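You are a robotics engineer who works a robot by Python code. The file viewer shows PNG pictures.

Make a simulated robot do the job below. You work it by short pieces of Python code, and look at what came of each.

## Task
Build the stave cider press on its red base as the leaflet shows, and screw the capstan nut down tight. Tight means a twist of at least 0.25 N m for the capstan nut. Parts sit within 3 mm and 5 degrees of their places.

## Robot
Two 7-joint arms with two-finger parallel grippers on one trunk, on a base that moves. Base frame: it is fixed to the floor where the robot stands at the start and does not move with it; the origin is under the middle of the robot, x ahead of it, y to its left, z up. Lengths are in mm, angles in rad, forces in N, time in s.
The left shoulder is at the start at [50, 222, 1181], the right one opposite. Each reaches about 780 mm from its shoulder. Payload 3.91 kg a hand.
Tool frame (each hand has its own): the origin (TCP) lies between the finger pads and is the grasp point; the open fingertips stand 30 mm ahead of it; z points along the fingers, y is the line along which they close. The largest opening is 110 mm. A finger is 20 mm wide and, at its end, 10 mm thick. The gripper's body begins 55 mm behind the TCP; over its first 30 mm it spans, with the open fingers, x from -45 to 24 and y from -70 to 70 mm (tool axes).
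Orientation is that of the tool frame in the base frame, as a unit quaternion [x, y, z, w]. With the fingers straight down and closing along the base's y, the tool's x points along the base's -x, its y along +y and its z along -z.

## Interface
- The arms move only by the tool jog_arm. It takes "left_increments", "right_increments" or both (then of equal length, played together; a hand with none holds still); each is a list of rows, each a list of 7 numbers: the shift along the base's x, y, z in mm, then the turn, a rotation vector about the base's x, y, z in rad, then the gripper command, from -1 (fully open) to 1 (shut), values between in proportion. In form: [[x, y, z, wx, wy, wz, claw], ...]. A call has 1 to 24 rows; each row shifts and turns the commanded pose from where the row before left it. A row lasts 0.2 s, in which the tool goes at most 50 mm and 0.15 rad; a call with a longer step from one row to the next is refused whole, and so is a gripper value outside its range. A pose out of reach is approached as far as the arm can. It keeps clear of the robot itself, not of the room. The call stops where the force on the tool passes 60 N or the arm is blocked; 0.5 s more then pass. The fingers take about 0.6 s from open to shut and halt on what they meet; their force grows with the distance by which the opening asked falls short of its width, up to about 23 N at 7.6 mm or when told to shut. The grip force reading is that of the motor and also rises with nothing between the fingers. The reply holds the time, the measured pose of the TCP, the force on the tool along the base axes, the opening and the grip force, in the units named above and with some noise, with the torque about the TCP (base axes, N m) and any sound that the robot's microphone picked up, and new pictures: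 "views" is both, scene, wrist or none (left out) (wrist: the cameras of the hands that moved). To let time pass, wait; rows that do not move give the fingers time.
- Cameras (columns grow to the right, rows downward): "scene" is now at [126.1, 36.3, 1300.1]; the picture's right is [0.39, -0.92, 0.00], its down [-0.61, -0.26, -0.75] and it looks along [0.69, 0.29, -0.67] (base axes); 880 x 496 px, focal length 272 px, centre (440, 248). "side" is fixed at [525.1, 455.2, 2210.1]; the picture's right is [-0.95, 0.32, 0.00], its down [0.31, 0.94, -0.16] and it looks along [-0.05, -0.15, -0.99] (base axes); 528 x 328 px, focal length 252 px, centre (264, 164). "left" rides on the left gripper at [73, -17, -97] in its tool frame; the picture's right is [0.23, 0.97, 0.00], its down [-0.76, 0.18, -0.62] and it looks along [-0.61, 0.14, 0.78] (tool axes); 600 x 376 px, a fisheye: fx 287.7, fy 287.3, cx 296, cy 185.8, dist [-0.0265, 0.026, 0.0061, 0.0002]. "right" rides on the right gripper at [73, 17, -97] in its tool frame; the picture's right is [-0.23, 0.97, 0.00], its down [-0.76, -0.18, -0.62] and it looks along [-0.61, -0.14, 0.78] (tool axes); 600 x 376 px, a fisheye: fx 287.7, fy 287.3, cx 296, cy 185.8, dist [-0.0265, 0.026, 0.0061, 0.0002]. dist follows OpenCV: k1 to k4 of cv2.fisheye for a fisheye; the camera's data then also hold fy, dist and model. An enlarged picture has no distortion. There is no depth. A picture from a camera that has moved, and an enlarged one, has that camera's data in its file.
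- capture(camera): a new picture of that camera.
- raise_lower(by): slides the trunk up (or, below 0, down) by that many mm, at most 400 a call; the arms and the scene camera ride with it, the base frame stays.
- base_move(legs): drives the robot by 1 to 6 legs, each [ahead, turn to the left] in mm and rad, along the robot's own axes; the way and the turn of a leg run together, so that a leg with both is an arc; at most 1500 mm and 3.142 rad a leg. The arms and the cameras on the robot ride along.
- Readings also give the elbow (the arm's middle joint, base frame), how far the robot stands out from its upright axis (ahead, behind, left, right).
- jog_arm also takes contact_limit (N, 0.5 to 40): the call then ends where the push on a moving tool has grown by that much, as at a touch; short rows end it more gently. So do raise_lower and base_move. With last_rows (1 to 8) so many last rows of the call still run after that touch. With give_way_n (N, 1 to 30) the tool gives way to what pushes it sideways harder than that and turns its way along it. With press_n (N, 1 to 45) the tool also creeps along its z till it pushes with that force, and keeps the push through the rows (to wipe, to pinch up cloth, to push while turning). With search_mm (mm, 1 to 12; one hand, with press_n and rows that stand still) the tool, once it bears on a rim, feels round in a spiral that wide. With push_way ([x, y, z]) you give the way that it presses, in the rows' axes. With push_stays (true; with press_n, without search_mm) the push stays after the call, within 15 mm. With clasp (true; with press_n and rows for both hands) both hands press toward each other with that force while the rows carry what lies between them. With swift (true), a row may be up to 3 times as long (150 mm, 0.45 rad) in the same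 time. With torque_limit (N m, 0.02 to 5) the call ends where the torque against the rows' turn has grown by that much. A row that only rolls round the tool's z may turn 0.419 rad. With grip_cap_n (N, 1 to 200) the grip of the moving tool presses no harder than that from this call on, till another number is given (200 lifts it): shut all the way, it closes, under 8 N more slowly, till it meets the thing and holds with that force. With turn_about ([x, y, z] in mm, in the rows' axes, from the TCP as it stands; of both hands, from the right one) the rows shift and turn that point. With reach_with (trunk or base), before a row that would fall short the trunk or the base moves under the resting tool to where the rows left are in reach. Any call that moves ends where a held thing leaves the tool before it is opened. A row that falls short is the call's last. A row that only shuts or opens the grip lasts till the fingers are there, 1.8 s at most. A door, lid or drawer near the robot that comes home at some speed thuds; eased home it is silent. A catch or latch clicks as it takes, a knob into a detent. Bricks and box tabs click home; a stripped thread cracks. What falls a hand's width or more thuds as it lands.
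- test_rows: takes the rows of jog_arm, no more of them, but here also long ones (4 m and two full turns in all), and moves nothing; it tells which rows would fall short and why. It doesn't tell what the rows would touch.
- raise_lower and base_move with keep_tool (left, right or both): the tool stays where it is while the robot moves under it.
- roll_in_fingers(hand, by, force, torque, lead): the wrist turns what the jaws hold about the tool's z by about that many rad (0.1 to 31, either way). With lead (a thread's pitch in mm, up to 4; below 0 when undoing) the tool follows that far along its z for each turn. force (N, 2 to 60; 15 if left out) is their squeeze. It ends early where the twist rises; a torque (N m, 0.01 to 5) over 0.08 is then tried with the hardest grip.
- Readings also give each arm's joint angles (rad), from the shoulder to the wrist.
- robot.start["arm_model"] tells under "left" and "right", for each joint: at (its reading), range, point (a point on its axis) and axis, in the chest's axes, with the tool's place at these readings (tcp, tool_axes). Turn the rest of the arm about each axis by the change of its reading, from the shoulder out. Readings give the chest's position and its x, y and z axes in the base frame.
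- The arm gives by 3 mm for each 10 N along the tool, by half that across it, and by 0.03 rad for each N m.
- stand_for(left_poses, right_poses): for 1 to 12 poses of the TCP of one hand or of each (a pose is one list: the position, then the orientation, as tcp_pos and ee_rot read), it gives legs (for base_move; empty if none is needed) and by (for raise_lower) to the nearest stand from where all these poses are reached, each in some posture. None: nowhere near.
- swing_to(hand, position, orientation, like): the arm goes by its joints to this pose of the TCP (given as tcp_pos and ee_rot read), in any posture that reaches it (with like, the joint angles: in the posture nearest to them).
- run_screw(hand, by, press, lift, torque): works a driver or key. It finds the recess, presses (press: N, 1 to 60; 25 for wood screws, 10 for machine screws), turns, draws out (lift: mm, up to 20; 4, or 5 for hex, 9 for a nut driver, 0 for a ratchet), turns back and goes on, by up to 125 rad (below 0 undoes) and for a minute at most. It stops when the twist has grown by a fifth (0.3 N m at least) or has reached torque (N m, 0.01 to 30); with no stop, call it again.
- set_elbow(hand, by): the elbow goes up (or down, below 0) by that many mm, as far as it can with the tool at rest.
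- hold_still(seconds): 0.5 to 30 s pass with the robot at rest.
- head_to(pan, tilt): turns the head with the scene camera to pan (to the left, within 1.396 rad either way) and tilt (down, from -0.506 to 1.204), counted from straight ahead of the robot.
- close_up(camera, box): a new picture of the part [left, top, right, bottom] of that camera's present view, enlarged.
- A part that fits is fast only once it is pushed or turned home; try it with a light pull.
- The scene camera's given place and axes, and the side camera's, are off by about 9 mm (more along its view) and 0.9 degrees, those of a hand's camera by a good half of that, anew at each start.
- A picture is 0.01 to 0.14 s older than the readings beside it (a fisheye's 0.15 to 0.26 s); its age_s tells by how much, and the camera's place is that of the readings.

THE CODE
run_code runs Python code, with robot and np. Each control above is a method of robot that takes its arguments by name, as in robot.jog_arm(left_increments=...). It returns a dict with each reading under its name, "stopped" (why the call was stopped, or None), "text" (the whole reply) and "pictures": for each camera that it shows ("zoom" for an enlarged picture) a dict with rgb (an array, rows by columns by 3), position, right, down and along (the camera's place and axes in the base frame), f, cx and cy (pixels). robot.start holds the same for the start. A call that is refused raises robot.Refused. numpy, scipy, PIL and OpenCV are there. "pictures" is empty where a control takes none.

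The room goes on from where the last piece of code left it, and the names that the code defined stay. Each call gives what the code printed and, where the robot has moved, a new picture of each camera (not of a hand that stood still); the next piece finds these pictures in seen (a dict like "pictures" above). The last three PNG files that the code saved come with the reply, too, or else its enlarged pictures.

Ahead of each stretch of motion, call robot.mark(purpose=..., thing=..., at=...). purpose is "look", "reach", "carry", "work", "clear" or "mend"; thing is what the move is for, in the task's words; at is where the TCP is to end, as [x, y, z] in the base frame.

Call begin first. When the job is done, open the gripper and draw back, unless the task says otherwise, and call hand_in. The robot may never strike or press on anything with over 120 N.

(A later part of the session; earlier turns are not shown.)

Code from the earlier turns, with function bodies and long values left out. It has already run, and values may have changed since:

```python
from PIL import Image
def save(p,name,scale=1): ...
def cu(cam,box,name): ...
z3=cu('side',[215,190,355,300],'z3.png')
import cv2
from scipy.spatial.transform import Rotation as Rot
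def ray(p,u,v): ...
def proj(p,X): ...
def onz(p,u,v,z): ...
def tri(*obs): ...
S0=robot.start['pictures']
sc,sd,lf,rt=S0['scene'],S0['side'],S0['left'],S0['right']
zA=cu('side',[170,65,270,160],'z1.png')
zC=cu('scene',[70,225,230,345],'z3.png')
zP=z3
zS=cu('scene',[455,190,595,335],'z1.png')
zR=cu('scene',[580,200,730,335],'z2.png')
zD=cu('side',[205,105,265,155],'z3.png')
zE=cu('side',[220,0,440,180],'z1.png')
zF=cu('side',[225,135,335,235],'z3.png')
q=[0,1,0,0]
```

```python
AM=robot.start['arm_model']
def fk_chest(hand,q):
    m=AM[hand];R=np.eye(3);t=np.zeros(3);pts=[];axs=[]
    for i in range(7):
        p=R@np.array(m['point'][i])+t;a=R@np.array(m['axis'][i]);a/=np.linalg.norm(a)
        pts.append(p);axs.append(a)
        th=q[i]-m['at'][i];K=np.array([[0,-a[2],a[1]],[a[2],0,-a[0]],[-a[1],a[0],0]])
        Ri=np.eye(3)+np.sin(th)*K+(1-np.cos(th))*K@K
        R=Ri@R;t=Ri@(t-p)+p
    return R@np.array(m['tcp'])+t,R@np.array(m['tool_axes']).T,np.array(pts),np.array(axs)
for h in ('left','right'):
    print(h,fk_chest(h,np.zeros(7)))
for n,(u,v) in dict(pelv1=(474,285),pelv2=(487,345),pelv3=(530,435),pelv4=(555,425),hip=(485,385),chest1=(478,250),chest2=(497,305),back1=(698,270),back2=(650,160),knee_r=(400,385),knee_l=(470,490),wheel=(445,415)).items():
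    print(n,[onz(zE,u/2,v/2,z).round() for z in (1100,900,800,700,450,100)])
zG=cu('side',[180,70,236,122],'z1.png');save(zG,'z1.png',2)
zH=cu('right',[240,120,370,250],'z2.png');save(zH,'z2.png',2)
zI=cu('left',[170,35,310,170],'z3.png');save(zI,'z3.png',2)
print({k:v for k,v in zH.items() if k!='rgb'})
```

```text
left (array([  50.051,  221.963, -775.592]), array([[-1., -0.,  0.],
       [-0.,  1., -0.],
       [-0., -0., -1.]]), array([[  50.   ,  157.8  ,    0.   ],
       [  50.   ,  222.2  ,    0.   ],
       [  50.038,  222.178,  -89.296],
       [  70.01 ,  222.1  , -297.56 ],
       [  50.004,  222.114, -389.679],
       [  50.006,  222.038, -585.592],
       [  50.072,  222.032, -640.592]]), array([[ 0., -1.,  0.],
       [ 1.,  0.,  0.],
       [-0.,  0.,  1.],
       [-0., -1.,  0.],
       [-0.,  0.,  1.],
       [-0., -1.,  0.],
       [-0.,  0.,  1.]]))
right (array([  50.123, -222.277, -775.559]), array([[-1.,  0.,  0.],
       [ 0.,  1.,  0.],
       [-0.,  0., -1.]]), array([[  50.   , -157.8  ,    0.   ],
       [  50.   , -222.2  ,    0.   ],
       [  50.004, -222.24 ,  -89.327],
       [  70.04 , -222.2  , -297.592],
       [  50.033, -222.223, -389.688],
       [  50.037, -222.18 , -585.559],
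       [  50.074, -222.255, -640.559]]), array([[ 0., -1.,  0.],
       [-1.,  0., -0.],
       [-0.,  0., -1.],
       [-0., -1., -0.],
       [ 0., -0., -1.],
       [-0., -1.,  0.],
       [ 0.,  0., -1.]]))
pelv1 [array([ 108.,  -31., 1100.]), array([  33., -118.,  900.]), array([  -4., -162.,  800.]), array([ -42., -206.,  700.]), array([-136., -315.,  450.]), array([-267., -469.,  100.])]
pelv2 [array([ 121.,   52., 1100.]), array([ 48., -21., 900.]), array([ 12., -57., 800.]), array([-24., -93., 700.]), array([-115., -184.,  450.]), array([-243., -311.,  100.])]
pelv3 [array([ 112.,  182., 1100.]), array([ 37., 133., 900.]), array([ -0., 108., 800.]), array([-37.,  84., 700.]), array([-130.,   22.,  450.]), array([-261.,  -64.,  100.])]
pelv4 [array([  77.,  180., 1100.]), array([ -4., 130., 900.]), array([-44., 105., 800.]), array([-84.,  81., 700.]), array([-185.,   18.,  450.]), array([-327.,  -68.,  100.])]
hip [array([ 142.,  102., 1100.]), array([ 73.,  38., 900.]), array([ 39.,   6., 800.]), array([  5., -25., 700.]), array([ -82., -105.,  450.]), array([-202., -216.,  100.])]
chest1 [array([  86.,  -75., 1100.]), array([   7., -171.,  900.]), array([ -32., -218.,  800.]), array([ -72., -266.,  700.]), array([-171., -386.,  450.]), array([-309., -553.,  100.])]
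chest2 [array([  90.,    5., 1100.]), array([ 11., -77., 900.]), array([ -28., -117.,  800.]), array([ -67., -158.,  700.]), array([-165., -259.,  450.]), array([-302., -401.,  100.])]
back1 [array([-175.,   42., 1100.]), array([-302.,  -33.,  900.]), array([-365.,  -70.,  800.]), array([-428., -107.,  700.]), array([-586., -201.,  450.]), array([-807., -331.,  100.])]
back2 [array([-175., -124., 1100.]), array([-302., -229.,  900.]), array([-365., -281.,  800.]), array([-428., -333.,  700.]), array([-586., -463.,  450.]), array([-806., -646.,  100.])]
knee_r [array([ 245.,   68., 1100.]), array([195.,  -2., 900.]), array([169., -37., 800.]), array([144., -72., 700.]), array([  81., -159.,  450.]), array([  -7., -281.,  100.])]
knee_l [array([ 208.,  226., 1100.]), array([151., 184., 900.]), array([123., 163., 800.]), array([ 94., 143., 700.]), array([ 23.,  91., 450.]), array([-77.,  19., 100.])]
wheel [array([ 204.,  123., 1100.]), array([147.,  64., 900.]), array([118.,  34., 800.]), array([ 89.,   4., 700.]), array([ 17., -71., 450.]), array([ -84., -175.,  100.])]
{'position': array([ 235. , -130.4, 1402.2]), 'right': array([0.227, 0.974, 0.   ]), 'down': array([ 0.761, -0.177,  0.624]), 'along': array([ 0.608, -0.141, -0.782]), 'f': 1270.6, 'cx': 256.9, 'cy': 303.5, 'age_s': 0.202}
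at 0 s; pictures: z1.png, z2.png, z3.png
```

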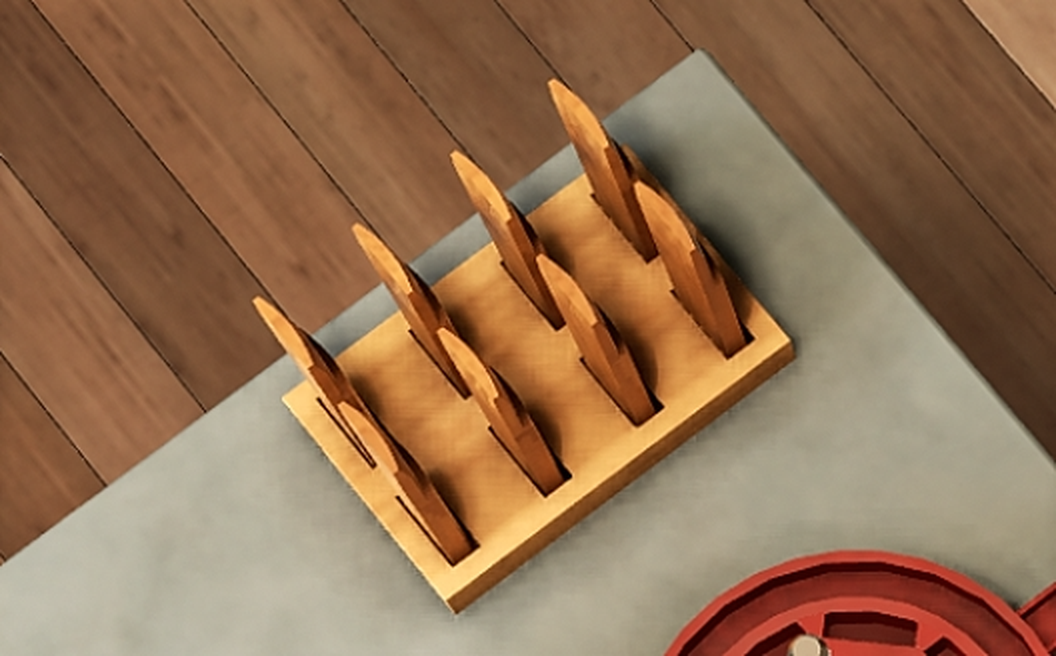

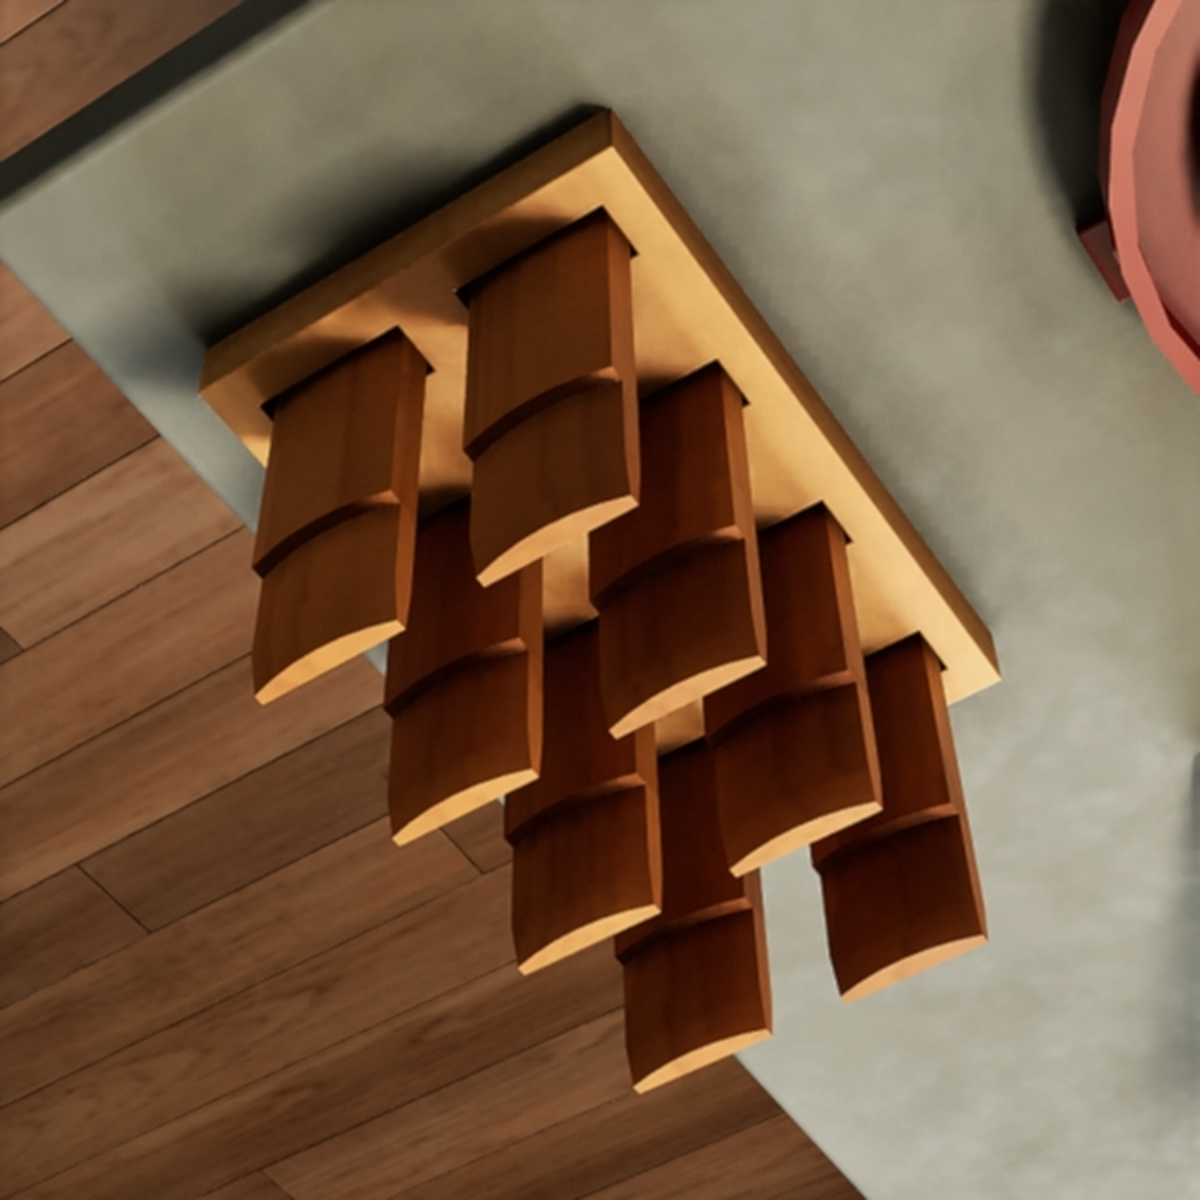

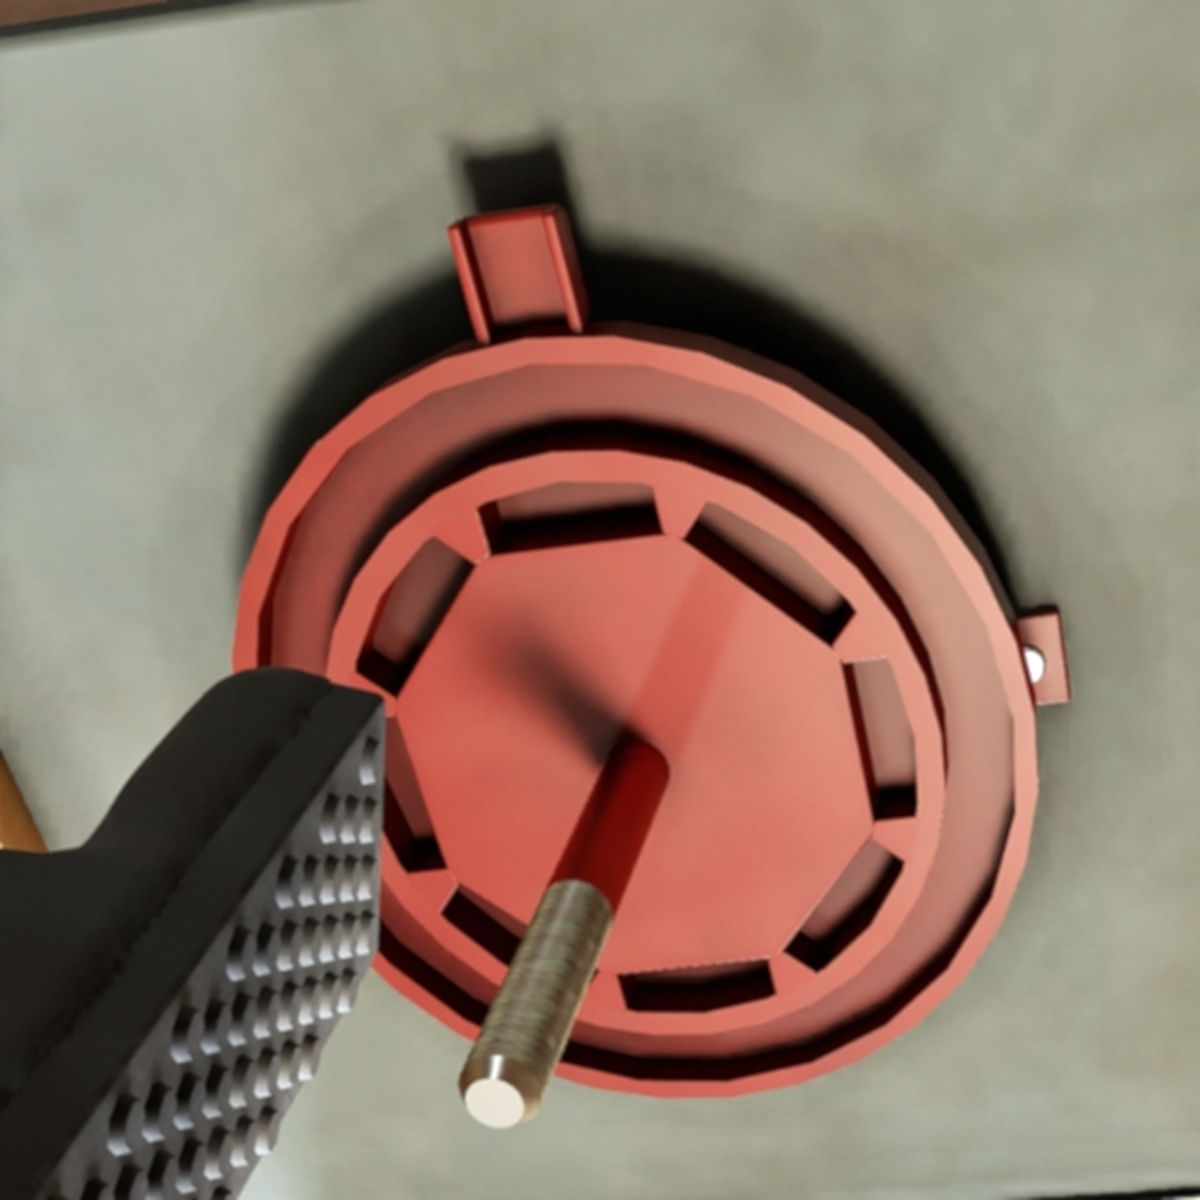

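```python
from scipy.optimize import least_squares
CAL={k:np.zeros(6) for k in ('scene','side','left','right')}
def corr(p,cam,e=None):
    e=CAL[cam] if e is None else e
    M=np.array([p['right'],p['down'],p['along']],float).T
    U,_,Vt=np.linalg.svd(M);M=U@Vt
    M2=M@Rot.from_rotvec(e[3:]).as_matrix()
    d=dict(p);d['position']=np.array(p['position'])+M@e[:3];d['right'],d['down'],d['along']=M2.T
    return d
OBS=[]
def add(cam,p,s,**k):
    for n,(u,v) in k.items(): OBS.append((cam,p,n,u/s,v/s))
add('scene',zR,1,s00L=(456,252),s00R=(543,253),s01L=(590,253),s01R=(678,254),s10L=(393,174),s10R=(473,175),s11L=(517,175),s11R=(598,177),s20L=(340,109),s20R=(414,110),s21L=(455,110),s21R=(530,111),s30L=(295,52),s30R=(364,52),s31L=(401,53),s31R=(471,53),rkNL=(347,432),rkNR=(596,435),rkFL=(196,171),rkNLb=(334,454),rkFLb=(186,193))
add('right',zH,2,s00L=(637,505),s00R=(484,587),s01L=(404,630),s01R=(261,704),s10L=(766,665),s10R=(615,739),s11L=(538,777),s11R=(398,846),s20L=(881,809),s20R=(735,877),s21L=(660,912),s21R=(524,976),s30L=(987,941),s30R=(845,1002),s31L=(772,1035),s31R=(638,1093),rkNL=(612,147),rkNR=(198,392),rkFL=(1000,679),rkNLb=(610,108))
add('side',zG,2,s00L=(684,256),s00R=(634,186),s01L=(599,152),s01R=(548,83),s10L=(586,328),s10R=(536,258),s11L=(501,225),s11R=(450,155),s20L=(488,400),s20R=(437,331),s21L=(402,297),s21R=(352,227),s30L=(389,474),s30R=(338,404),s31L=(303,371),s31R=(252,300),rkNL=(792,340),rkFL=(449,600),rkNLb=(795,357),rkFLb=(456,614))
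add('left',zI,2,o0=(675,537),o1=(838,653),o2=(873,829),o3=(777,957),o4=(608,974),o5=(450,875),o6=(397,705),o7=(483,558),top=(495,1104))
add('scene',zS,1,o0=(409,332),o1=(341,288),o2=(334,234),o3=(375,199),o5=(511,234),o6=(527,291),o7=(490,332),top=(490,47))
add('side',zD,2,o0=(648,296),o1=(637,400),o2=(550,467),o3=(440,455),o4=(376,372),o5=(388,270),o7=(582,215),top=(464,218))
def bundle(OBS,verbose=True):
    names=sorted({o[2] for o in OBS if not(o[2][0]=='o' or o[2]=='top')})
    X0=[tri(*[(o[1],o[3],o[4]) for o in OBS if o[2]==n])[0] for n in names]
    cams=list(CAL)
    def un(x):
        E={c:x[6*i:6*i+6] for i,c in enumerate(cams)};b=x[24:30];P=dict(zip(names,x[30:].reshape(-1,3)))
        for k in range(8):
            a=b[3]-(k+.5)*np.pi/4;P['o%d'%k]=np.array([b[0]+b[4]*np.cos(a),b[1]+b[4]*np.sin(a),b[2]])
        P['top']=np.array([b[0],b[1],b[5]])
        return E,b,P
    def res(x):
        E,b,P=un(x);r=[];cache={}
        for c,p,n,u,v in OBS:
            if id(p) not in cache: cache[id(p)]=corr(p,c,E[c])
            r+=list((proj(cache[id(p)],P[n])[0]-[u,v])/1.0)
        for c in cams:
            s=1 if c in('scene','side') else .55
            r+=list(E[c][:3]/(5.5*s))+list(E[c][3:]/(.009*s))
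        return np.array(r)
    x0=np.r_[np.zeros(24),554,31,902,3.5,55,1050,np.ravel(X0)]
    s=least_squares(res,x0,x_scale='jac');E,b,P=un(s.x)
    print('rms',np.sqrt(np.mean(s.fun**2)));print(E);print(b)
    print('sd base',np.sqrt(np.diag(np.linalg.inv(s.jac.T@s.jac)))[24:30])
    return E,b,P
E,b,P=bundle(OBS)
for n in P: print(n,P[n].round(1))
```

```text
rms 0.6732950717367289
{'scene': array([-3.016,  1.845,  4.591, -0.004,  0.017,  0.014]), 'side': array([ 5.473, -2.707, -1.829, -0.   ,  0.003, -0.001]), 'left': array([ 0.573,  0.963, -4.459,  0.001, -0.001, -0.008]), 'right': array([-0.191,  0.824,  5.037,  0.005, -0.004,  0.   ])}
[ 544.527   28.185  901.476    3.5     57.895 1049.576]
sd base [2.794 2.271 4.153 0.004 0.397 3.314]
rkFL [ 691.2 -106.2  878.1]
rkFLb [ 692.3 -107.   858.3]
rkNL [ 513.9 -174.4  875.9]
rkNLb [ 513.2 -175.   858.4]
rkNR [ 558.  -288.   874.1]
s00L [ 544.1 -178.6  974.8]
s00R [ 556.1 -213.6  976.2]
s01L [ 564.7 -233.5  975.2]
s01R [ 576.7 -268.6  976.3]
s10L [ 591.8 -159.9  975.5]
s10R [ 603.8 -195.3  976.5]
s11L [ 612.3 -215.   975.6]
s11R [ 624.5 -250.6  976.3]
s20L [ 639.  -141.8  975.7]
s20R [ 651.3 -177.2  976.4]
s21L [ 660.1 -196.9  975.5]
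s21R [ 671.8 -232.2  976.8]
s30L [ 686.1 -123.6  976.4]
s30R [ 698.  -158.9  977.4]
s31L [ 707.6 -178.5  975.7]
s31R [ 719.4 -214.   977.1]
o0 [486.7  30.2 901.5]
o1 [505.   70.5 901.5]
o2 [546.5  86.  901.5]
o3 [586.9  67.7 901.5]
o4 [602.4  26.2 901.5]
o5 [584.  -14.1 901.5]
o6 [542.5 -29.7 901.5]
o7 [502.2 -11.3 901.5]
top [ 544.5   28.2 1049.6]
at 0 s; pictures: none, as the robot has not moved
```

```python
CAL.update({k:v.copy() for k,v in E.items()})
C=corr
print('leaf TL',tri((C(sc,'scene'),171,157),(C(zF,'side'),714/2,578/2)))
print('leaf TR',tri((C(sc,'scene'),432,146),(C(zF,'side'),262/2,148/2),(C(lf,'left'),355,216)))
print('leaf BR',tri((C(sc,'scene'),441,307),(C(zF,'side'),415/2,76/2),(C(lf,'left'),320,57)))
print('leaf BL',tri((C(sc,'scene'),214,328),(C(zF,'side'),783/2,418/2)))
print('leaf2 TR',tri((C(sc,'scene'),579,106),(C(sd,'side'),153,133)))
print('leaf2 TL',tri((C(sc,'scene'),402,105),(C(zF,'side'),37/2,468/2)))
print('leaf2 BR',tri((C(sc,'scene'),564,232),(C(zA,'side'),357/2,450/2)))
print('leaf2 BL',onz(C(zF,'side'),257/2,355/2,860))
print('bottle top',tri((C(sc,'scene'),289,138),(C(zP,'side'),350/2,342/2)))
print('table NR',onz(C(zG,'side'),699/2,48/2,858),'NL',onz(C(zP,'side'),967/2,272/2,858),'FR',onz(C(zA,'side'),26/2,441/2,858))
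print('plate top',tri((C(zC,'scene'),325,244),(C(zP,'side'),830/2,249/2)))
print('nut top',tri((C(zC,'scene'),585,72),(C(zP,'side'),696/2,377/2)))
print('ball',tri((C(zC,'scene'),531,153),(C(zP,'side'),739/2,329/2)))
for n,(u,v,z) in dict(hoop=(493,481,872),lug1=(432,402,872),lug2=(557,560,872),block=(362,122,910),solid=(540,329,890),lock=(603,272,940),white=(485,272,900),bung=(198,112,890),cap=(257,214,870)).items():
    print(n,onz(C(zP,'side'),u/2,v/2,z))
zJ=cu('side',[235,195,300,255],'z1.png');save(zJ,'z1.png',2)
zK=cu('side',[255,232,335,295],'z2.png');save(zK,'z2.png',2)
zL=cu('left',[440,160,560,270],'z3.png');save(zL,'z3.png',1.5)
```

```text
leaf TL (array([ 358.966,  587.757, 1114.879]), [1.8, 1.8])
leaf TR (array([ 552.066,  222.633, 1111.394]), [3.1, 1.6, 3.9])
leaf BR (array([419.735, 152.862, 860.461]), [1.0, 1.5, 1.7])
leaf BL (array([227.086, 516.382, 861.326]), [0.5, 0.5])
leaf2 TR (array([ 887.432,   -4.978, 1118.76 ]), [0.8, 0.8])
leaf2 TL (array([ 755.31 ,  383.368, 1116.486]), [2.7, 2.7])
leaf2 BR (array([747.265, -53.402, 863.685]), [0.2, 0.2])
leaf2 BL [616.858 333.058 860.   ]
bottle top (array([ 609.612,  618.798, 1056.097]), [1.4, 1.4])
table NR [ 511.414 -332.53   858.   ] NL [ 96.653 760.309 858.   ] FR [ 999.147 -146.467  858.   ]
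plate top (array([216.326, 693.55 , 917.588]), [0.9, 0.9])
nut top (array([354.096, 762.189, 885.019]), [1.2, 1.2])
ball (array([304.511, 738.907, 875.555]), [0.9, 0.9])
hoop [545.624 789.483 872.   ]
lug1 [574.234 712.669 872.   ]
lug2 [515.075 865.888 872.   ]
block [556.641 470.288 910.   ]
solid [467.827 682.117 890.   ]
lock [405.885 647.352 940.   ]
white [497.074 621.859 900.   ]
bung [689.361 417.59  890.   ]
cap [669.001 516.758 870.   ]
at 0 s; pictures: z1.png, z2.png, z3.png
```

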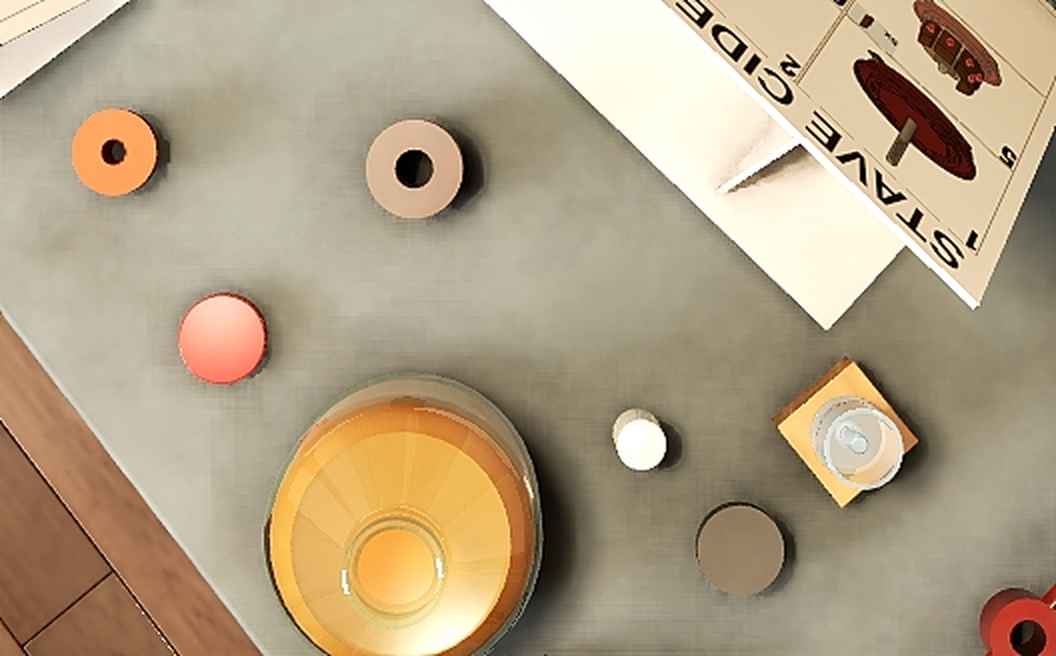

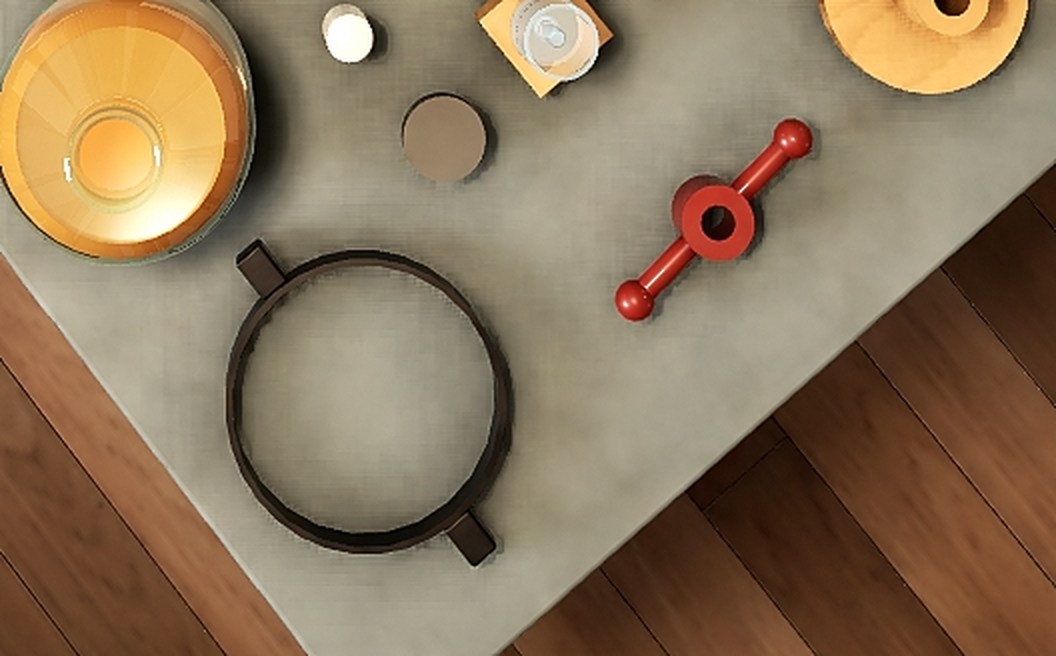

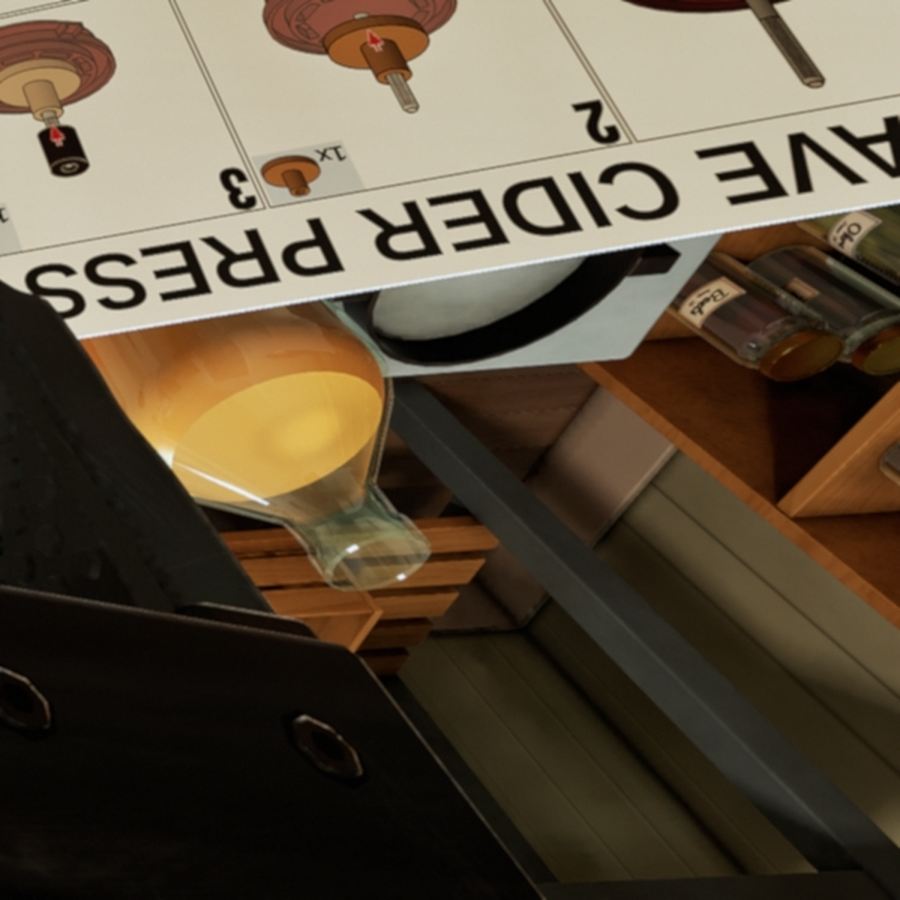

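```python
def Rx(a):c,s=np.cos(a),np.sin(a);return np.array([[1,0,0],[0,c,-s],[0,s,c]])
def Ry(a):c,s=np.cos(a),np.sin(a);return np.array([[c,0,s],[0,1,0],[-s,0,c]])
def Rz(a):c,s=np.cos(a),np.sin(a);return np.array([[c,-s,0],[s,c,0],[0,0,1]])
D0=np.diag([-1.,1,-1]); 
def down(yaw): return Rz(yaw)@D0
LIM=np.array(AM['left']['range']);MIR=np.diag([1.,-1,1])
UP=np.array([20,0,-297.56]);LO=np.array([-20,0,-288.03]);SH=np.array([50,222.2,0])
def ik(hand,p,R,stand,sw):
    # stand=(x,y,heading,chest z); sw: 0 elbow down, pi/2 out, pi up
    Rc=Rz(stand[2]);c=np.array([stand[0],stand[1],stand[3]])
    pl=Rc.T@(np.array(p)-c);Rl=Rc.T@R
    if hand=='right': pl=MIR@pl;Rl=MIR@Rl@MIR
    W=pl-190*Rl[:,2];d=W-SH;L=np.linalg.norm(d);a,b_=np.linalg.norm(UP),np.linalg.norm(LO)
    cc=(L*L-a*a-b_*b_)/(2*a*b_)
    if abs(cc)>1: return None
    j4=np.arccos(cc)+np.arctan(20/297.56)+np.arctan(20/288.03)
    w=UP+Ry(-j4)@LO;n=w/L;e=UP-n*(UP@n);e/=np.linalg.norm(e)
    N=d/L;dn=np.array([0,0,-1.]);dn-=N*(dn@N);dn/=np.linalg.norm(dn);out=np.cross(N,dn)
    Ee=dn*np.cos(sw)+out*np.sin(sw)
    Rs=np.c_[N,Ee,np.cross(N,Ee)]@np.c_[n,e,np.cross(n,e)].T
    j2=np.arcsin(-Rs[1,2]);j1=-np.arctan2(Rs[0,2],Rs[2,2]);j3=np.arctan2(Rs[1,0],Rs[1,1])
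    Rw=(Rs@Ry(-j4)).T@Rl@D0
    j6=np.arccos(np.clip(Rw[2,2],-1,1));j5=np.arctan2(-Rw[1,2],-Rw[0,2]);j7=np.arctan2(-Rw[2,1],Rw[2,0])
    q=np.array([j1,j2,j3,j4,j5,j6,j7])
    pts=np.array([SH,SH+Rs@UP,W])
    if hand=='right': pts=pts@MIR
    return q,pts@Rc.T+c
for h in ('left','right'):
    s=robot.start
    best=min(((np.linalg.norm(ik(h,s[h+'_tcp_pos'],D0,(0,0,0,1181.2),sw)[1][1]-s[h+'_elbow']),sw) for sw in np.arange(0,3.1,.01)))
    print(h,best,ik(h,s[h+'_tcp_pos'],D0,(0,0,0,1181.2),best[1])[0],s[h+'_joint angles'])
T0=np.array([511.4,-332.5]);TH=np.radians(20.8);TV=np.array([np.cos(TH),np.sin(TH)]);TU=np.array([-np.sin(TH),np.cos(TH)])
def uv(p): d=np.array(p)[:2]-T0;return np.array([d@TU,d@TV])
def xy(u,v): return T0+u*TU+v*TV
def quad(a,b,c,d,n=30):
    s,t=np.meshgrid(np.linspace(0,1,n),np.linspace(0,1,n));s=s.ravel()[:,None];t=t.ravel()[:,None]
    a,b,c,d=map(np.array,(a,b,c,d));return (a*(1-s)+b*s)*(1-t)+(d*(1-s)+c*s)*t
def cyl(c,prof):
    zs=np.linspace(prof[0][0],prof[-1][0],15);rs=np.interp(zs,*zip(*prof));A=np.linspace(0,6.28,24)
    return np.array([[c[0]+r*np.cos(a),c[1]+r*np.sin(a),z] for z,r in zip(zs,rs) for a in A])
OB=dict(leaf=quad([359,588,1115],[552,223,1115],[420,153,860],[227,516,860]),leaf2=quad([755,383,1118],[887,-5,1118],[747,-53,860],[617,333,860]),bottle=cyl([609,619],[(858,58),(975,58),(1025,22),(1058,20)]),lock=cyl([406,646],[(858,28),(950,20)]))
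def segd(Pn,a,b):
    t=np.clip((Pn-a)@(b-a)/((b-a)@(b-a)),0,1);return np.linalg.norm(Pn-a-t[:,None]*(b-a),axis=1).min()
def boxd(Pl,lo,hi): return np.linalg.norm(np.maximum(np.maximum(np.array(lo)-Pl,Pl-np.array(hi)),0),axis=1).min()
def clear(hand,p,R,pts=None):
    out=[]
    for n,Pn in OB.items():
        Pl=(Pn-np.array(p))@R;cy=-17 if hand=='left' else 17
        ds=dict(fing=boxd(Pl,[-12,-75,-55],[12,75,30]),body=boxd(Pl,[-45,-72,-90],[26,72,-55]),back=boxd(Pl,[-70,-50,-230],[45,50,-90]),cam=boxd(Pl,[30,cy-25,-160],[110,cy+25,-85]))
        if pts is not None: ds.update(upper=segd(Pn,pts[0],pts[1])-58,fore=segd(Pn,pts[1],pts[2])-45)
        k=min(ds,key=ds.get);out.append((round(ds[k]),n,k))
    return min(out)
def scan(hand,p,R,stand,sws=(30,50,70,90,110,130,150,170)):
    for sw in sws:
        r=ik(hand,p,R,stand,np.radians(sw))
        if r is None: print('   out of reach');return
        q,pts=r;m=np.minimum(q-LIM[:,0],LIM[:,1]-q)
        print('  ',sw,q.round(2),'lim j%d %.2f'%(m.argmin()+1,m.min()),clear(hand,p,R,pts),pts[1].round())
SP=np.array([544.5,28.2])
print(uv(SP),uv([556,470]),uv([515,866]),uv([216,693]),uv([354,762]),uv([0,0]))
st=(*xy(600,-190),0.2,1230);print(st)
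for n,p,yaw in [('plate',[216,693,915],1.2),('spindle hi',[*SP,1130],-.5),('spindle lo',[*SP,960],-.5),('block',[556,470,910],-1.2),('block hi',[520,400,1215],-1.2),('hoop',[515,866,890],TH+np.pi/2),('nut',[354,762,895],TH)]:
    print(n);scan('left',p,down(yaw),st)
```

```text
left (np.float64(1.4505645268203997), np.float64(1.6)) [ 2.125  0.466 -1.378  1.502 -1.061  2.011 -1.939] [2.122, 0.468, -1.375, 1.506, -1.061, 2.011, -1.934]
right (np.float64(3.401461196764877), np.float64(1.68)) [ 2.352  0.649 -1.436  1.71  -0.801  2.02  -1.851] [2.368, 0.653, -1.457, 1.714, -0.792, 2.011, -1.861]
[325.438 159.03 ] [734.36  326.667] [1119.11   428.961] [1063.562   88.015] [1079.061  241.523] [ 492.431 -359.997]
(np.float64(120.71894403987497), np.float64(160.92508298006265), 0.2, 1230)
plate
   30 [-0.29  0.42  0.9   2.04 -2.57  2.11 -2.7 ] lim j6 -0.10 (80, 'leaf', 'cam') [ 37. 510. 972.]
   50 [-0.54  0.61  0.83  2.04 -2.28  1.91 -2.45] lim j6 0.10 (80, 'leaf', 'cam') [ -18.  546. 1022.]
   70 [-0.83  0.81  0.83  2.04 -2.07  1.66 -2.27] lim j1 0.32 (80, 'leaf', 'cam') [ -51.  583. 1089.]
   90 [-1.19  1.    0.93  2.04 -1.9   1.39 -2.15] lim j1 -0.04 (80, 'leaf', 'cam') [ -56.  616. 1165.]
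   110 [-1.73  1.14  1.22  2.04 -1.75  1.09 -2.07] lim j1 -0.58 (80, 'leaf', 'cam') [ -34.  641. 1240.]
   130 [-2.48  1.18  1.71  2.04 -1.59  0.79 -2.03] lim j1 -1.33 (80, 'leaf', 'cam') [  14.  654. 1307.]
   150 [-3.13  1.07  2.11  2.04 -1.38  0.49 -2.08] lim j1 -1.97 (80, 'leaf', 'cam') [  80.  655. 1357.]
   170 [ 2.73  0.9   2.28  2.04 -0.84  0.22 -2.46] lim j1 0.24 (80, 'leaf', 'cam') [ 158.  642. 1383.]
spindle hi
   30 [ 1.36 -0.72 -0.66  0.75 -2.55  2.06 -2.72] lim j2 -0.32 (116, 'leaf', 'upper') [ 377.  231. 1201.]
   50 [ 1.47 -0.63 -0.92  0.75 -2.18  1.97 -2.62] lim j2 -0.23 (110, 'leaf', 'upper') [ 390.  250. 1220.]
   70 [ 1.61 -0.57 -1.17  0.75 -1.84  1.85 -2.56] lim j2 -0.16 (118, 'leaf', 'upper') [ 396.  265. 1246.]
   90 [ 1.75 -0.53 -1.42  0.75 -1.51  1.72 -2.55] lim j2 -0.13 (121, 'leaf', 'fing') [ 396.  272. 1276.]
   110 [ 1.89 -0.53 -1.68  0.75 -1.19  1.6  -2.58] lim j2 -0.13 (121, 'leaf', 'fing') [ 389.  271. 1306.]
   130 [ 2.03 -0.56 -1.93  0.75 -0.86  1.49 -2.64] lim j2 -0.16 (121, 'leaf', 'fing') [ 376.  262. 1332.]
   150 [ 2.16 -0.62 -2.18  0.75 -0.52  1.4  -2.74] lim j2 -0.22 (121, 'leaf', 'fing') [ 358.  247. 1351.]
   170 [ 2.28 -0.7  -2.44  0.75 -0.18  1.36 -2.87] lim j2 -0.30 (121, 'leaf', 'fing') [ 338.  226. 1361.]
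spindle lo
   30 [ 0.99 -0.62 -0.95  0.76 -2.61  1.76 -2.74] lim j2 -0.22 (76, 'leaf', 'fore') [ 360.  247. 1112.]
   50 [ 1.12 -0.56 -1.2   0.76 -2.27  1.68 -2.64] lim j2 -0.16 (67, 'leaf', 'upper') [ 378.  263. 1132.]
   70 [ 1.27 -0.53 -1.45  0.76 -1.95  1.57 -2.57] lim j2 -0.12 (67, 'leaf', 'upper') [ 391.  272. 1159.]
   90 [ 1.42 -0.53 -1.7   0.76 -1.63  1.44 -2.54] lim j2 -0.13 (76, 'leaf', 'fore') [ 398.  274. 1189.]
   110 [ 1.56 -0.56 -1.95  0.76 -1.3   1.31 -2.55] lim j2 -0.16 (86, 'leaf', 'fore') [ 398.  267. 1220.]
   130 [ 1.69 -0.62 -2.2   0.76 -0.96  1.19 -2.61] lim j2 -0.22 (100, 'leaf', 'fore') [ 390.  252. 1247.]
   150 [ 1.81 -0.71 -2.46  0.76 -0.59  1.1  -2.72] lim j2 -0.31 (107, 'leaf', 'body') [ 377.  232. 1267.]
   170 [ 1.9  -0.82 -2.72  0.76 -0.2   1.05 -2.86] lim j2 -0.42 (107, 'leaf', 'body') [ 359.  209. 1277.]
block
   30 [ 0.62  0.33 -0.42  1.49 -2.6   1.95  2.13] lim j6 0.06 (-42, 'leaf', 'fore') [ 285.  512. 1010.]
   50 [ 0.76  0.53 -0.74  1.49 -2.29  1.79  2.33] lim j6 0.22 (-40, 'leaf', 'fore') [ 287.  563. 1050.]
   70 [ 0.99  0.67 -1.12  1.49 -2.02  1.59  2.46] lim j6 0.42 (-41, 'leaf', 'fore') [ 297.  597. 1103.]
   90 [ 1.29  0.72 -1.58  1.49 -1.77  1.36  2.54] lim j7 0.47 (-12, 'leaf', 'fore') [ 312.  611. 1163.]
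   110 [ 1.58  0.67 -2.03  1.49 -1.53  1.12  2.56] lim j7 0.45 (24, 'leaf', 'fore') [ 332.  604. 1224.]
   130 [ 1.8   0.53 -2.41  1.49 -1.24  0.89  2.5 ] lim j3 0.15 (42, 'bottle', 'body') [ 353.  575. 1277.]
   150 [ 1.94  0.33 -2.73  1.49 -0.87  0.68  2.34] lim j3 -0.17 (42, 'bottle', 'body') [ 374.  529. 1316.]
   170 [ 2.01  0.1  -3.01  1.49 -0.33  0.54  1.99] lim j3 -0.44 (42, 'bottle', 'body') [ 391.  471. 1337.]
block hi
   30 [ 1.28  0.2  -0.44  1.63 -2.05  2.6   2.71] lim j6 -0.59 (-9, 'leaf', 'upper') [ 396.  496. 1163.]
   50 [ 1.42  0.41 -0.72  1.63 -1.71  2.36  2.84] lim j6 -0.35 (30, 'leaf', 'upper') [ 376.  548. 1203.]
   70 [ 1.64  0.57 -1.07  1.63 -1.47  2.1   2.84] lim j6 -0.09 (70, 'leaf', 'fing') [ 351.  582. 1258.]
   90 [ 1.93  0.64 -1.48  1.63 -1.25  1.85  2.79] lim j6 0.16 (70, 'leaf', 'fing') [ 323.  593. 1320.]
   110 [ 2.24  0.61 -1.91  1.63 -1.03  1.61  2.68] lim j7 0.32 (70, 'leaf', 'fing') [ 296.  580. 1382.]
   130 [ 2.49  0.48 -2.28  1.63 -0.79  1.41  2.52] lim j3 0.28 (70, 'leaf', 'fing') [ 273.  545. 1437.]
   150 [ 2.66  0.29 -2.6   1.63 -0.5   1.26  2.31] lim j3 -0.03 (70, 'leaf', 'fing') [ 256.  492. 1478.]
   170 [ 2.76  0.06 -2.86  1.63 -0.17  1.17  2.05] lim j3 -0.29 (70, 'leaf', 'fing') [ 248.  427. 1499.]
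hoop
   out of reach
nut
   30 [ 0.15  0.66  0.46  1.47 -2.61  1.91  2.85] lim j6 0.10 (24, 'lock', 'fing') [ 140.  585. 1006.]
   50 [ 0.04  0.88  0.28  1.47 -2.31  1.76  3.04] lim j7 -0.04 (24, 'lock', 'fing') [ 105.  621. 1045.]
   70 [-0.04  1.1   0.08  1.47 -2.04  1.56 -3.11] lim j7 -0.10 (24, 'lock', 'fing') [  87.  653. 1097.]
   90 [ 0.01  1.33 -0.22  1.47 -1.79  1.34 -3.02] lim j7 -0.02 (24, 'lock', 'fing') [  88.  675. 1156.]
   110 [ 1.3   1.49 -1.77  1.47 -1.54  1.1  -3.  ] lim j7 0.00 (24, 'lock', 'fing') [ 107.  686. 1215.]
   130 [ 2.25  1.3  -2.98  1.47 -1.26  0.87 -3.05] lim j3 -0.41 (24, 'lock', 'fing') [ 143.  684. 1266.]
   150 [ 2.27  1.07  3.03  1.47 -0.89  0.66  3.07] lim j3 -0.46 (24, 'lock', 'fing') [ 191.  670. 1305.]
   170 [ 2.19  0.85  2.83  1.47 -0.34  0.52  2.72] lim j3 -0.27 (24, 'lock', 'fing') [ 245.  645. 1325.]
at 0 s; pictures: none, as the robot has not moved
```

```python
import time
from scipy.ndimage import map_coordinates,gaussian_filter
from scipy.interpolate import PchipInterpolator,CubicSpline
from scipy.spatial.transform import Slerp
def circ(c,r,a0=0,a1=360,n=60):
    a=np.radians(np.linspace(a0,a1,n));return np.c_[c[0]+r*np.cos(a),c[1]+r*np.sin(a),np.full(n,c[2])]
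def overlay(p,curves,name,s=2,gamma=1.0):
    im=cv2.resize(np.ascontiguousarray((255*(p['rgb']/255.)**gamma).astype('uint8')),None,fx=s,fy=s,interpolation=cv2.INTER_CUBIC)
    cols=[(0,255,0),(0,255,255),(255,0,255),(60,120,255),(255,255,0)]
    for i,c in enumerate(curves):
        q=(proj(p,c)*s-.5)
        if np.abs(q).max()<1e5: cv2.polylines(im,[(q*16).round().astype('int32')],False,cols[i%5],1,cv2.LINE_AA,4)
    Image.fromarray(im).save(name)
def edges(p,curve,w=6,thr=4):
    if '_g' not in p: p['_g']=np.stack([gaussian_filter(255*(p['rgb'][...,k]/255.),1.0) for k in range(3)])
    q=proj(p,curve);t=np.gradient(q,axis=0);t/=np.linalg.norm(t,axis=1)[:,None];n=np.c_[-t[:,1],t[:,0]]
    s=np.arange(-w,w+.01,.25);X=q[:,None,:]+s[None,:,None]*n[:,None,:]-.5
    v=np.stack([map_coordinates(p['_g'][k],[X[...,1],X[...,0]],order=1,mode='nearest') for k in range(3)])
    g=np.linalg.norm(gaussian_filter(v,(0,0,2.5),order=(0,0,1),mode='nearest'),axis=0)*4;i=g.argmax(1)
    H,W=p['rgb'].shape[:2]
    ok=(g.max(1)>thr)&(i>1)&(i<len(s)-2)&(q[:,0]>w)&(q[:,1]>w)&(q[:,0]<W-w)&(q[:,1]<H-w)
    return q+s[i][:,None]*n,n,ok
def efit(model,x0,ws=(10,5,3),prior=None,thr=4):
    x=np.array(x0,float)
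    for w in ws:
        M=[edges(p,c,w,thr) for p,c in model(x)]
        def res(x):
            r=[((proj(p,c)-m[0])*m[1]).sum(1)[m[2]] for (p,c),m in zip(model(x),M)]
            if prior is not None: r.append(prior(x))
            return np.concatenate(r)
        s=least_squares(res,x,loss='soft_l1',f_scale=.7,x_scale='jac');x=s.x
    print('  fit n',len(s.fun),'med',np.median(np.abs(s.fun)).round(2),'x',x.round(3))
    return x
zM=C(cu('side',[310,215,358,247],'z1.png'),'side');zCc=C(zC,'scene')
def pm(x):
    return [(p,c) for p in (zM,zCc) for c in (circ([x[0],x[1],x[2]],x[3]),circ([x[0],x[1],x[2]],x[4]),circ([x[0],x[1],x[5]],x[6]))]
xp=efit(pm,[216.3,693.5,917.6,8.5,17,872,48])
overlay(zM,[c for p,c in pm(xp)[:3]],'z1.png');overlay(zCc,[c for p,c in pm(xp)[:3]]+[circ([xp[0],xp[1],858],xp[6])],'z2.png',1.5)
LAST=dict(robot.start)
def upd(r):
    LAST.update({k:v for k,v in r.items() if k not in('pictures',)});return r
def pose(h): return np.array(LAST[h+'_tcp_pos'],float),Rot.from_quat(LAST[h+'_ee_rot']).as_matrix()
def claw(w): return float(np.clip(1-w/55.,-1,1))
GR={'left':-1.,'right':-1.}
def path(h,wps,n=None,g=None,start=None,v=42,wv=.135,ease=True):
    p0,R0=start or pose(h)
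    Ps=np.array([p0]+[w[0] for w in wps],float);Rs=Rot.from_matrix([R0]+[w[1] for w in wps])
    d=np.maximum(np.linalg.norm(np.diff(Ps,axis=0),axis=1)/v,(Rs[1:]*Rs[:-1].inv()).magnitude()/wv)+1e-6
    T=np.r_[0,np.cumsum(d)]
    if n is None: n=max(2,int(np.ceil(T[-1]+(2 if ease else 0))))
    wt=np.ones(n)
    if ease and n>=5: wt[[0,-1]]=.35;wt[[1,-2]]=.75
    elif ease and n>=3: wt[[0,-1]]=.5
    t=np.clip(np.r_[0,np.cumsum(wt)]/wt.sum()*T[-1],0,T[-1])
    Pp=PchipInterpolator(T,Ps)(t);Rr=Slerp(T,Rs)(t)
    g1=GR[h] if g is None else g
    rows=np.c_[np.diff(Pp,axis=0),(Rr[1:]*Rr[:-1].inv()).as_rotvec(),np.full(n,g1)]
    return rows,Pp,Rr.as_matrix()
def show(h,r=None):
    r=r or LAST;p,R=pose(h)
    print(h,'t',r.get('t'),'stop',r.get('stopped'),'p',p,'z',R[:,2].round(4),'yaw',round(float(np.arctan2(-R[0,1],R[1,1])),4),'F',LAST[h+'_contact_force'],'T',LAST[h+'_ft_torque'],'w',LAST[h+'_gripper_width'],'gf',LAST[h+'_finger_force'])
    print('    q',LAST[h+'_joint angles'],'elbow',LAST[h+'_elbow'],'chest',LAST['chest position'])
    ex={k:v for k,v in r.items() if k not in robot.start}
    if ex and r is not LAST: print('    ',ex)
def jog(h,rows,**k):
    rows=np.array(rows,float)
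    for i in range(0,len(rows),24):
        r=upd(robot.jog_arm(**{h+'_increments':rows[i:i+24].round(5).tolist()},**k))
        if r['stopped']: break
    GR[h]=float(rows[-1,6]);show(h,r);return r
def tilt(phi,th): return down(phi+np.pi)@Ry(th)
ST=(0,0,0,1181)
Rg=tilt(np.radians(55),np.radians(38));G=np.array([xp[0],xp[1],xp[2]-19]);Pg=G-10*Rg[:,2]
print('grasp');scan('left',Pg,Rg,ST)
Rsn=tilt(np.radians(-20),np.radians(38))
for z in (1120,942):
    print('spindle',z);scan('left',np.array([*SP,z])-10*Rsn[:,2],Rsn,ST)
rows,Pp,Rr=path('left',[([335,290,1175],down(1.35)@Ry(.0)),([245,500,1085],down(2.8)@Ry(.3)),(Pg-85*Rg[:,2],Rg)],g=claw(70),wv=.145)
print(len(rows),np.linalg.norm(rows[:,:3],axis=1).max(),np.linalg.norm(rows[:,3:6],axis=1).max())
for p,R in list(zip(Pp,Rr))[::3]:
    print(p.round(),[(ik('left',p,R,ST,np.radians(sw))[0].round(2),clear('left',p,R,ik('left',p,R,ST,np.radians(sw))[1])) for sw in (50,90)])
print(robot.test_rows(left_increments=rows[:24].tolist())['text'])
print(robot.capture(camera='left').keys())
```

```text
  fit n 341 med 0.79 x [215.951 693.718 917.405   8.773  17.7   870.189  51.067]
grasp
   30 [-0.31  0.52  1.14  1.77 -2.64  1.38  0.09] lim j5 0.22 (60, 'leaf', 'body') [-18. 385. 941.]
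   50 [-0.59  0.64  1.06  1.77 -2.48  1.23  0.32] lim j5 0.38 (60, 'leaf', 'body') [-70. 413. 986.]
   70 [-0.89  0.77  1.03  1.77 -2.36  1.05  0.55] lim j1 0.26 (60, 'leaf', 'body') [-101.  442. 1047.]
   90 [-1.24  0.91  1.06  1.77 -2.28  0.85  0.78] lim j1 -0.09 (60, 'leaf', 'body') [-107.  467. 1116.]
   110 [-1.66  1.02  1.18  1.77 -2.25  0.64  1.04] lim j1 -0.51 (60, 'leaf', 'body') [ -89.  486. 1186.]
   130 [-2.19  1.1   1.42  1.77 -2.35  0.43  1.4 ] lim j1 -1.03 (60, 'leaf', 'body') [ -48.  496. 1247.]
   150 [-2.77  1.1   1.71  1.77 -2.77  0.27  2.07] lim j1 -1.62 (60, 'leaf', 'body') [  10.  496. 1292.]
   170 [2.98 1.03 1.95 1.77 2.71 0.28 3.13] lim j7 -0.12 (60, 'leaf', 'body') [  80.  486. 1316.]
spindle 1120
   30 [ 1.09  0.04 -0.56  1.69 -2.66  1.91  0.43] lim j6 0.10 (88, 'leaf', 'upper') [ 322.  224. 1058.]
   50 [ 1.25  0.24 -0.82  1.69 -2.37  1.75  0.65] lim j6 0.25 (81, 'leaf', 'upper') [ 332.  278. 1102.]
   70 [ 1.48  0.38 -1.13  1.69 -2.13  1.55  0.82] lim j6 0.46 (96, 'leaf', 'upper') [ 332.  317. 1163.]
   90 [ 1.75  0.45 -1.48  1.69 -1.92  1.31  0.94] lim j6 0.70 (116, 'leaf', 'body') [ 322.  334. 1231.]
   110 [ 2.03  0.43 -1.83  1.69 -1.72  1.05  1.01] lim j3 0.73 (116, 'leaf', 'body') [ 302.  329. 1299.]
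   130 [ 2.28  0.32 -2.17  1.69 -1.49  0.79  1.02] lim j3 0.40 (116, 'leaf', 'body') [ 276.  301. 1359.]
   150 [ 2.47  0.15 -2.45  1.69 -1.19  0.53  0.92] lim j3 0.12 (116, 'leaf', 'body') [ 246.  254. 1404.]
   170 [ 2.61 -0.06 -2.69  1.69 -0.59  0.32  0.52] lim j3 -0.13 (116, 'leaf', 'body') [ 215.  194. 1428.]
spindle 942
   30 [ 0.69  0.15 -0.68  1.7  -2.83  1.52  0.42] lim j5 0.04 (58, 'leaf', 'body') [251. 253. 963.]
   50 [ 0.89  0.32 -0.96  1.7  -2.63  1.41  0.66] lim j5 0.24 (58, 'leaf', 'body') [ 280.  301. 1009.]
   70 [ 1.14  0.43 -1.29  1.7  -2.45  1.26  0.89] lim j5 0.41 (58, 'leaf', 'body') [ 305.  329. 1070.]
   90 [ 1.42  0.46 -1.65  1.7  -2.31  1.08  1.1 ] lim j5 0.56 (58, 'leaf', 'body') [ 323.  336. 1139.]
   110 [ 1.7   0.39 -2.    1.7  -2.19  0.87  1.3 ] lim j3 0.56 (58, 'leaf', 'body') [ 331.  319. 1208.]
   130 [ 1.92  0.25 -2.31  1.7  -2.12  0.65  1.51] lim j3 0.26 (58, 'leaf', 'body') [ 329.  281. 1269.]
   150 [ 2.09  0.05 -2.57  1.7  -2.14  0.42  1.79] lim j3 -0.00 (58, 'leaf', 'body') [ 317.  227. 1315.]
   170 [ 2.21 -0.18 -2.8   1.7  -2.46  0.21  2.37] lim j3 -0.23 (58, 'leaf', 'body') [ 296.  162. 1339.]
31 24.60836080422034 0.14278429248528327
[ 390.  105. 1271.] [(array([ 1.69,  0.21, -0.68,  1.5 , -1.47,  2.49, -1.75]), (143, 'leaf', 'upper')), (array([ 2.1 ,  0.46, -1.35,  1.5 , -1.08,  2.03, -1.93]), (197, 'leaf', 'fing'))]
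[ 380.  146. 1248.] [(array([ 1.62,  0.36, -0.67,  1.66, -1.39,  2.47, -1.44]), (121, 'leaf', 'upper')), (array([ 2.11,  0.62, -1.4 ,  1.66, -1.05,  1.98, -1.66]), (192, 'leaf', 'fing'))]
[ 363.  204. 1217.] [(array([ 1.52,  0.59, -0.64,  1.84, -1.31,  2.44, -1.06]), (103, 'leaf', 'upper')), (array([ 2.16,  0.85, -1.52,  1.84, -1.04,  1.92, -1.32]), (163, 'leaf', 'fing'))]
[ 344.  263. 1188.] [(array([ 1.39,  0.82, -0.56,  1.97, -1.29,  2.42, -0.77]), (102, 'leaf', 'upper')), (array([ 2.29,  1.07, -1.73,  1.97, -1.06,  1.87, -1.04]), (116, 'leaf', 'fing'))]
[ 322.  324. 1160.] [(array([ 1.14,  1.07, -0.36,  2.07, -1.32,  2.34, -0.59]), (81, 'leaf', 'fing')), (array([ 2.77,  1.28, -2.3 ,  2.07, -1.09,  1.77, -0.83]), (81, 'leaf', 'fing'))]
[ 296.  387. 1135.] [(array([ 0.46,  1.27,  0.3 ,  2.11, -1.38,  2.23, -0.49]), (59, 'leaf', 'fing')), (array([-2.46,  1.28,  2.84,  2.11, -1.12,  1.64, -0.7 ]), (59, 'leaf', 'fing'))]
[ 268.  449. 1110.] [(array([-0.38,  1.21,  1.1 ,  2.09, -1.48,  2.12, -0.41]), (44, 'leaf', 'fing')), (array([-1.99,  1.11,  2.26,  2.09, -1.17,  1.52, -0.56]), (44, 'leaf', 'fing'))]
[ 243.  505. 1082.] [(array([-0.67,  1.04,  1.37,  2.05, -1.6 ,  2.  , -0.3 ]), (40, 'leaf', 'fing')), (array([-1.8 ,  0.97,  1.97,  2.05, -1.25,  1.4 , -0.38]), (40, 'leaf', 'fing'))]
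[ 221.  556. 1049.] [(array([-0.76,  0.85,  1.43,  2.08, -1.82,  1.81, -0.15]), (61, 'leaf', 'fing')), (array([-1.67,  0.84,  1.75,  2.08, -1.47,  1.2 , -0.11]), (61, 'leaf', 'fing'))]
[ 201.  602. 1013.] [(array([-0.76,  0.7 ,  1.37,  2.08, -2.08,  1.62,  0.06]), (30, 'leaf', 'fing')), (array([-1.56,  0.77,  1.55,  2.08, -1.78,  1.05,  0.28]), (30, 'leaf', 'fing'))]
[184. 641. 978.] [(array([-0.72,  0.6 ,  1.27,  2.05, -2.35,  1.46,  0.34]), (61, 'leaf', 'fing')), (array([-1.46,  0.76,  1.36,  2.05, -2.13,  0.98,  0.74]), (61, 'leaf', 'fing'))]
every row is in reach
dict_keys(['stopped', 'text', 'taken', 'pictures'])
at 0 s; pictures: scene, side, z1.png, z2.png
```

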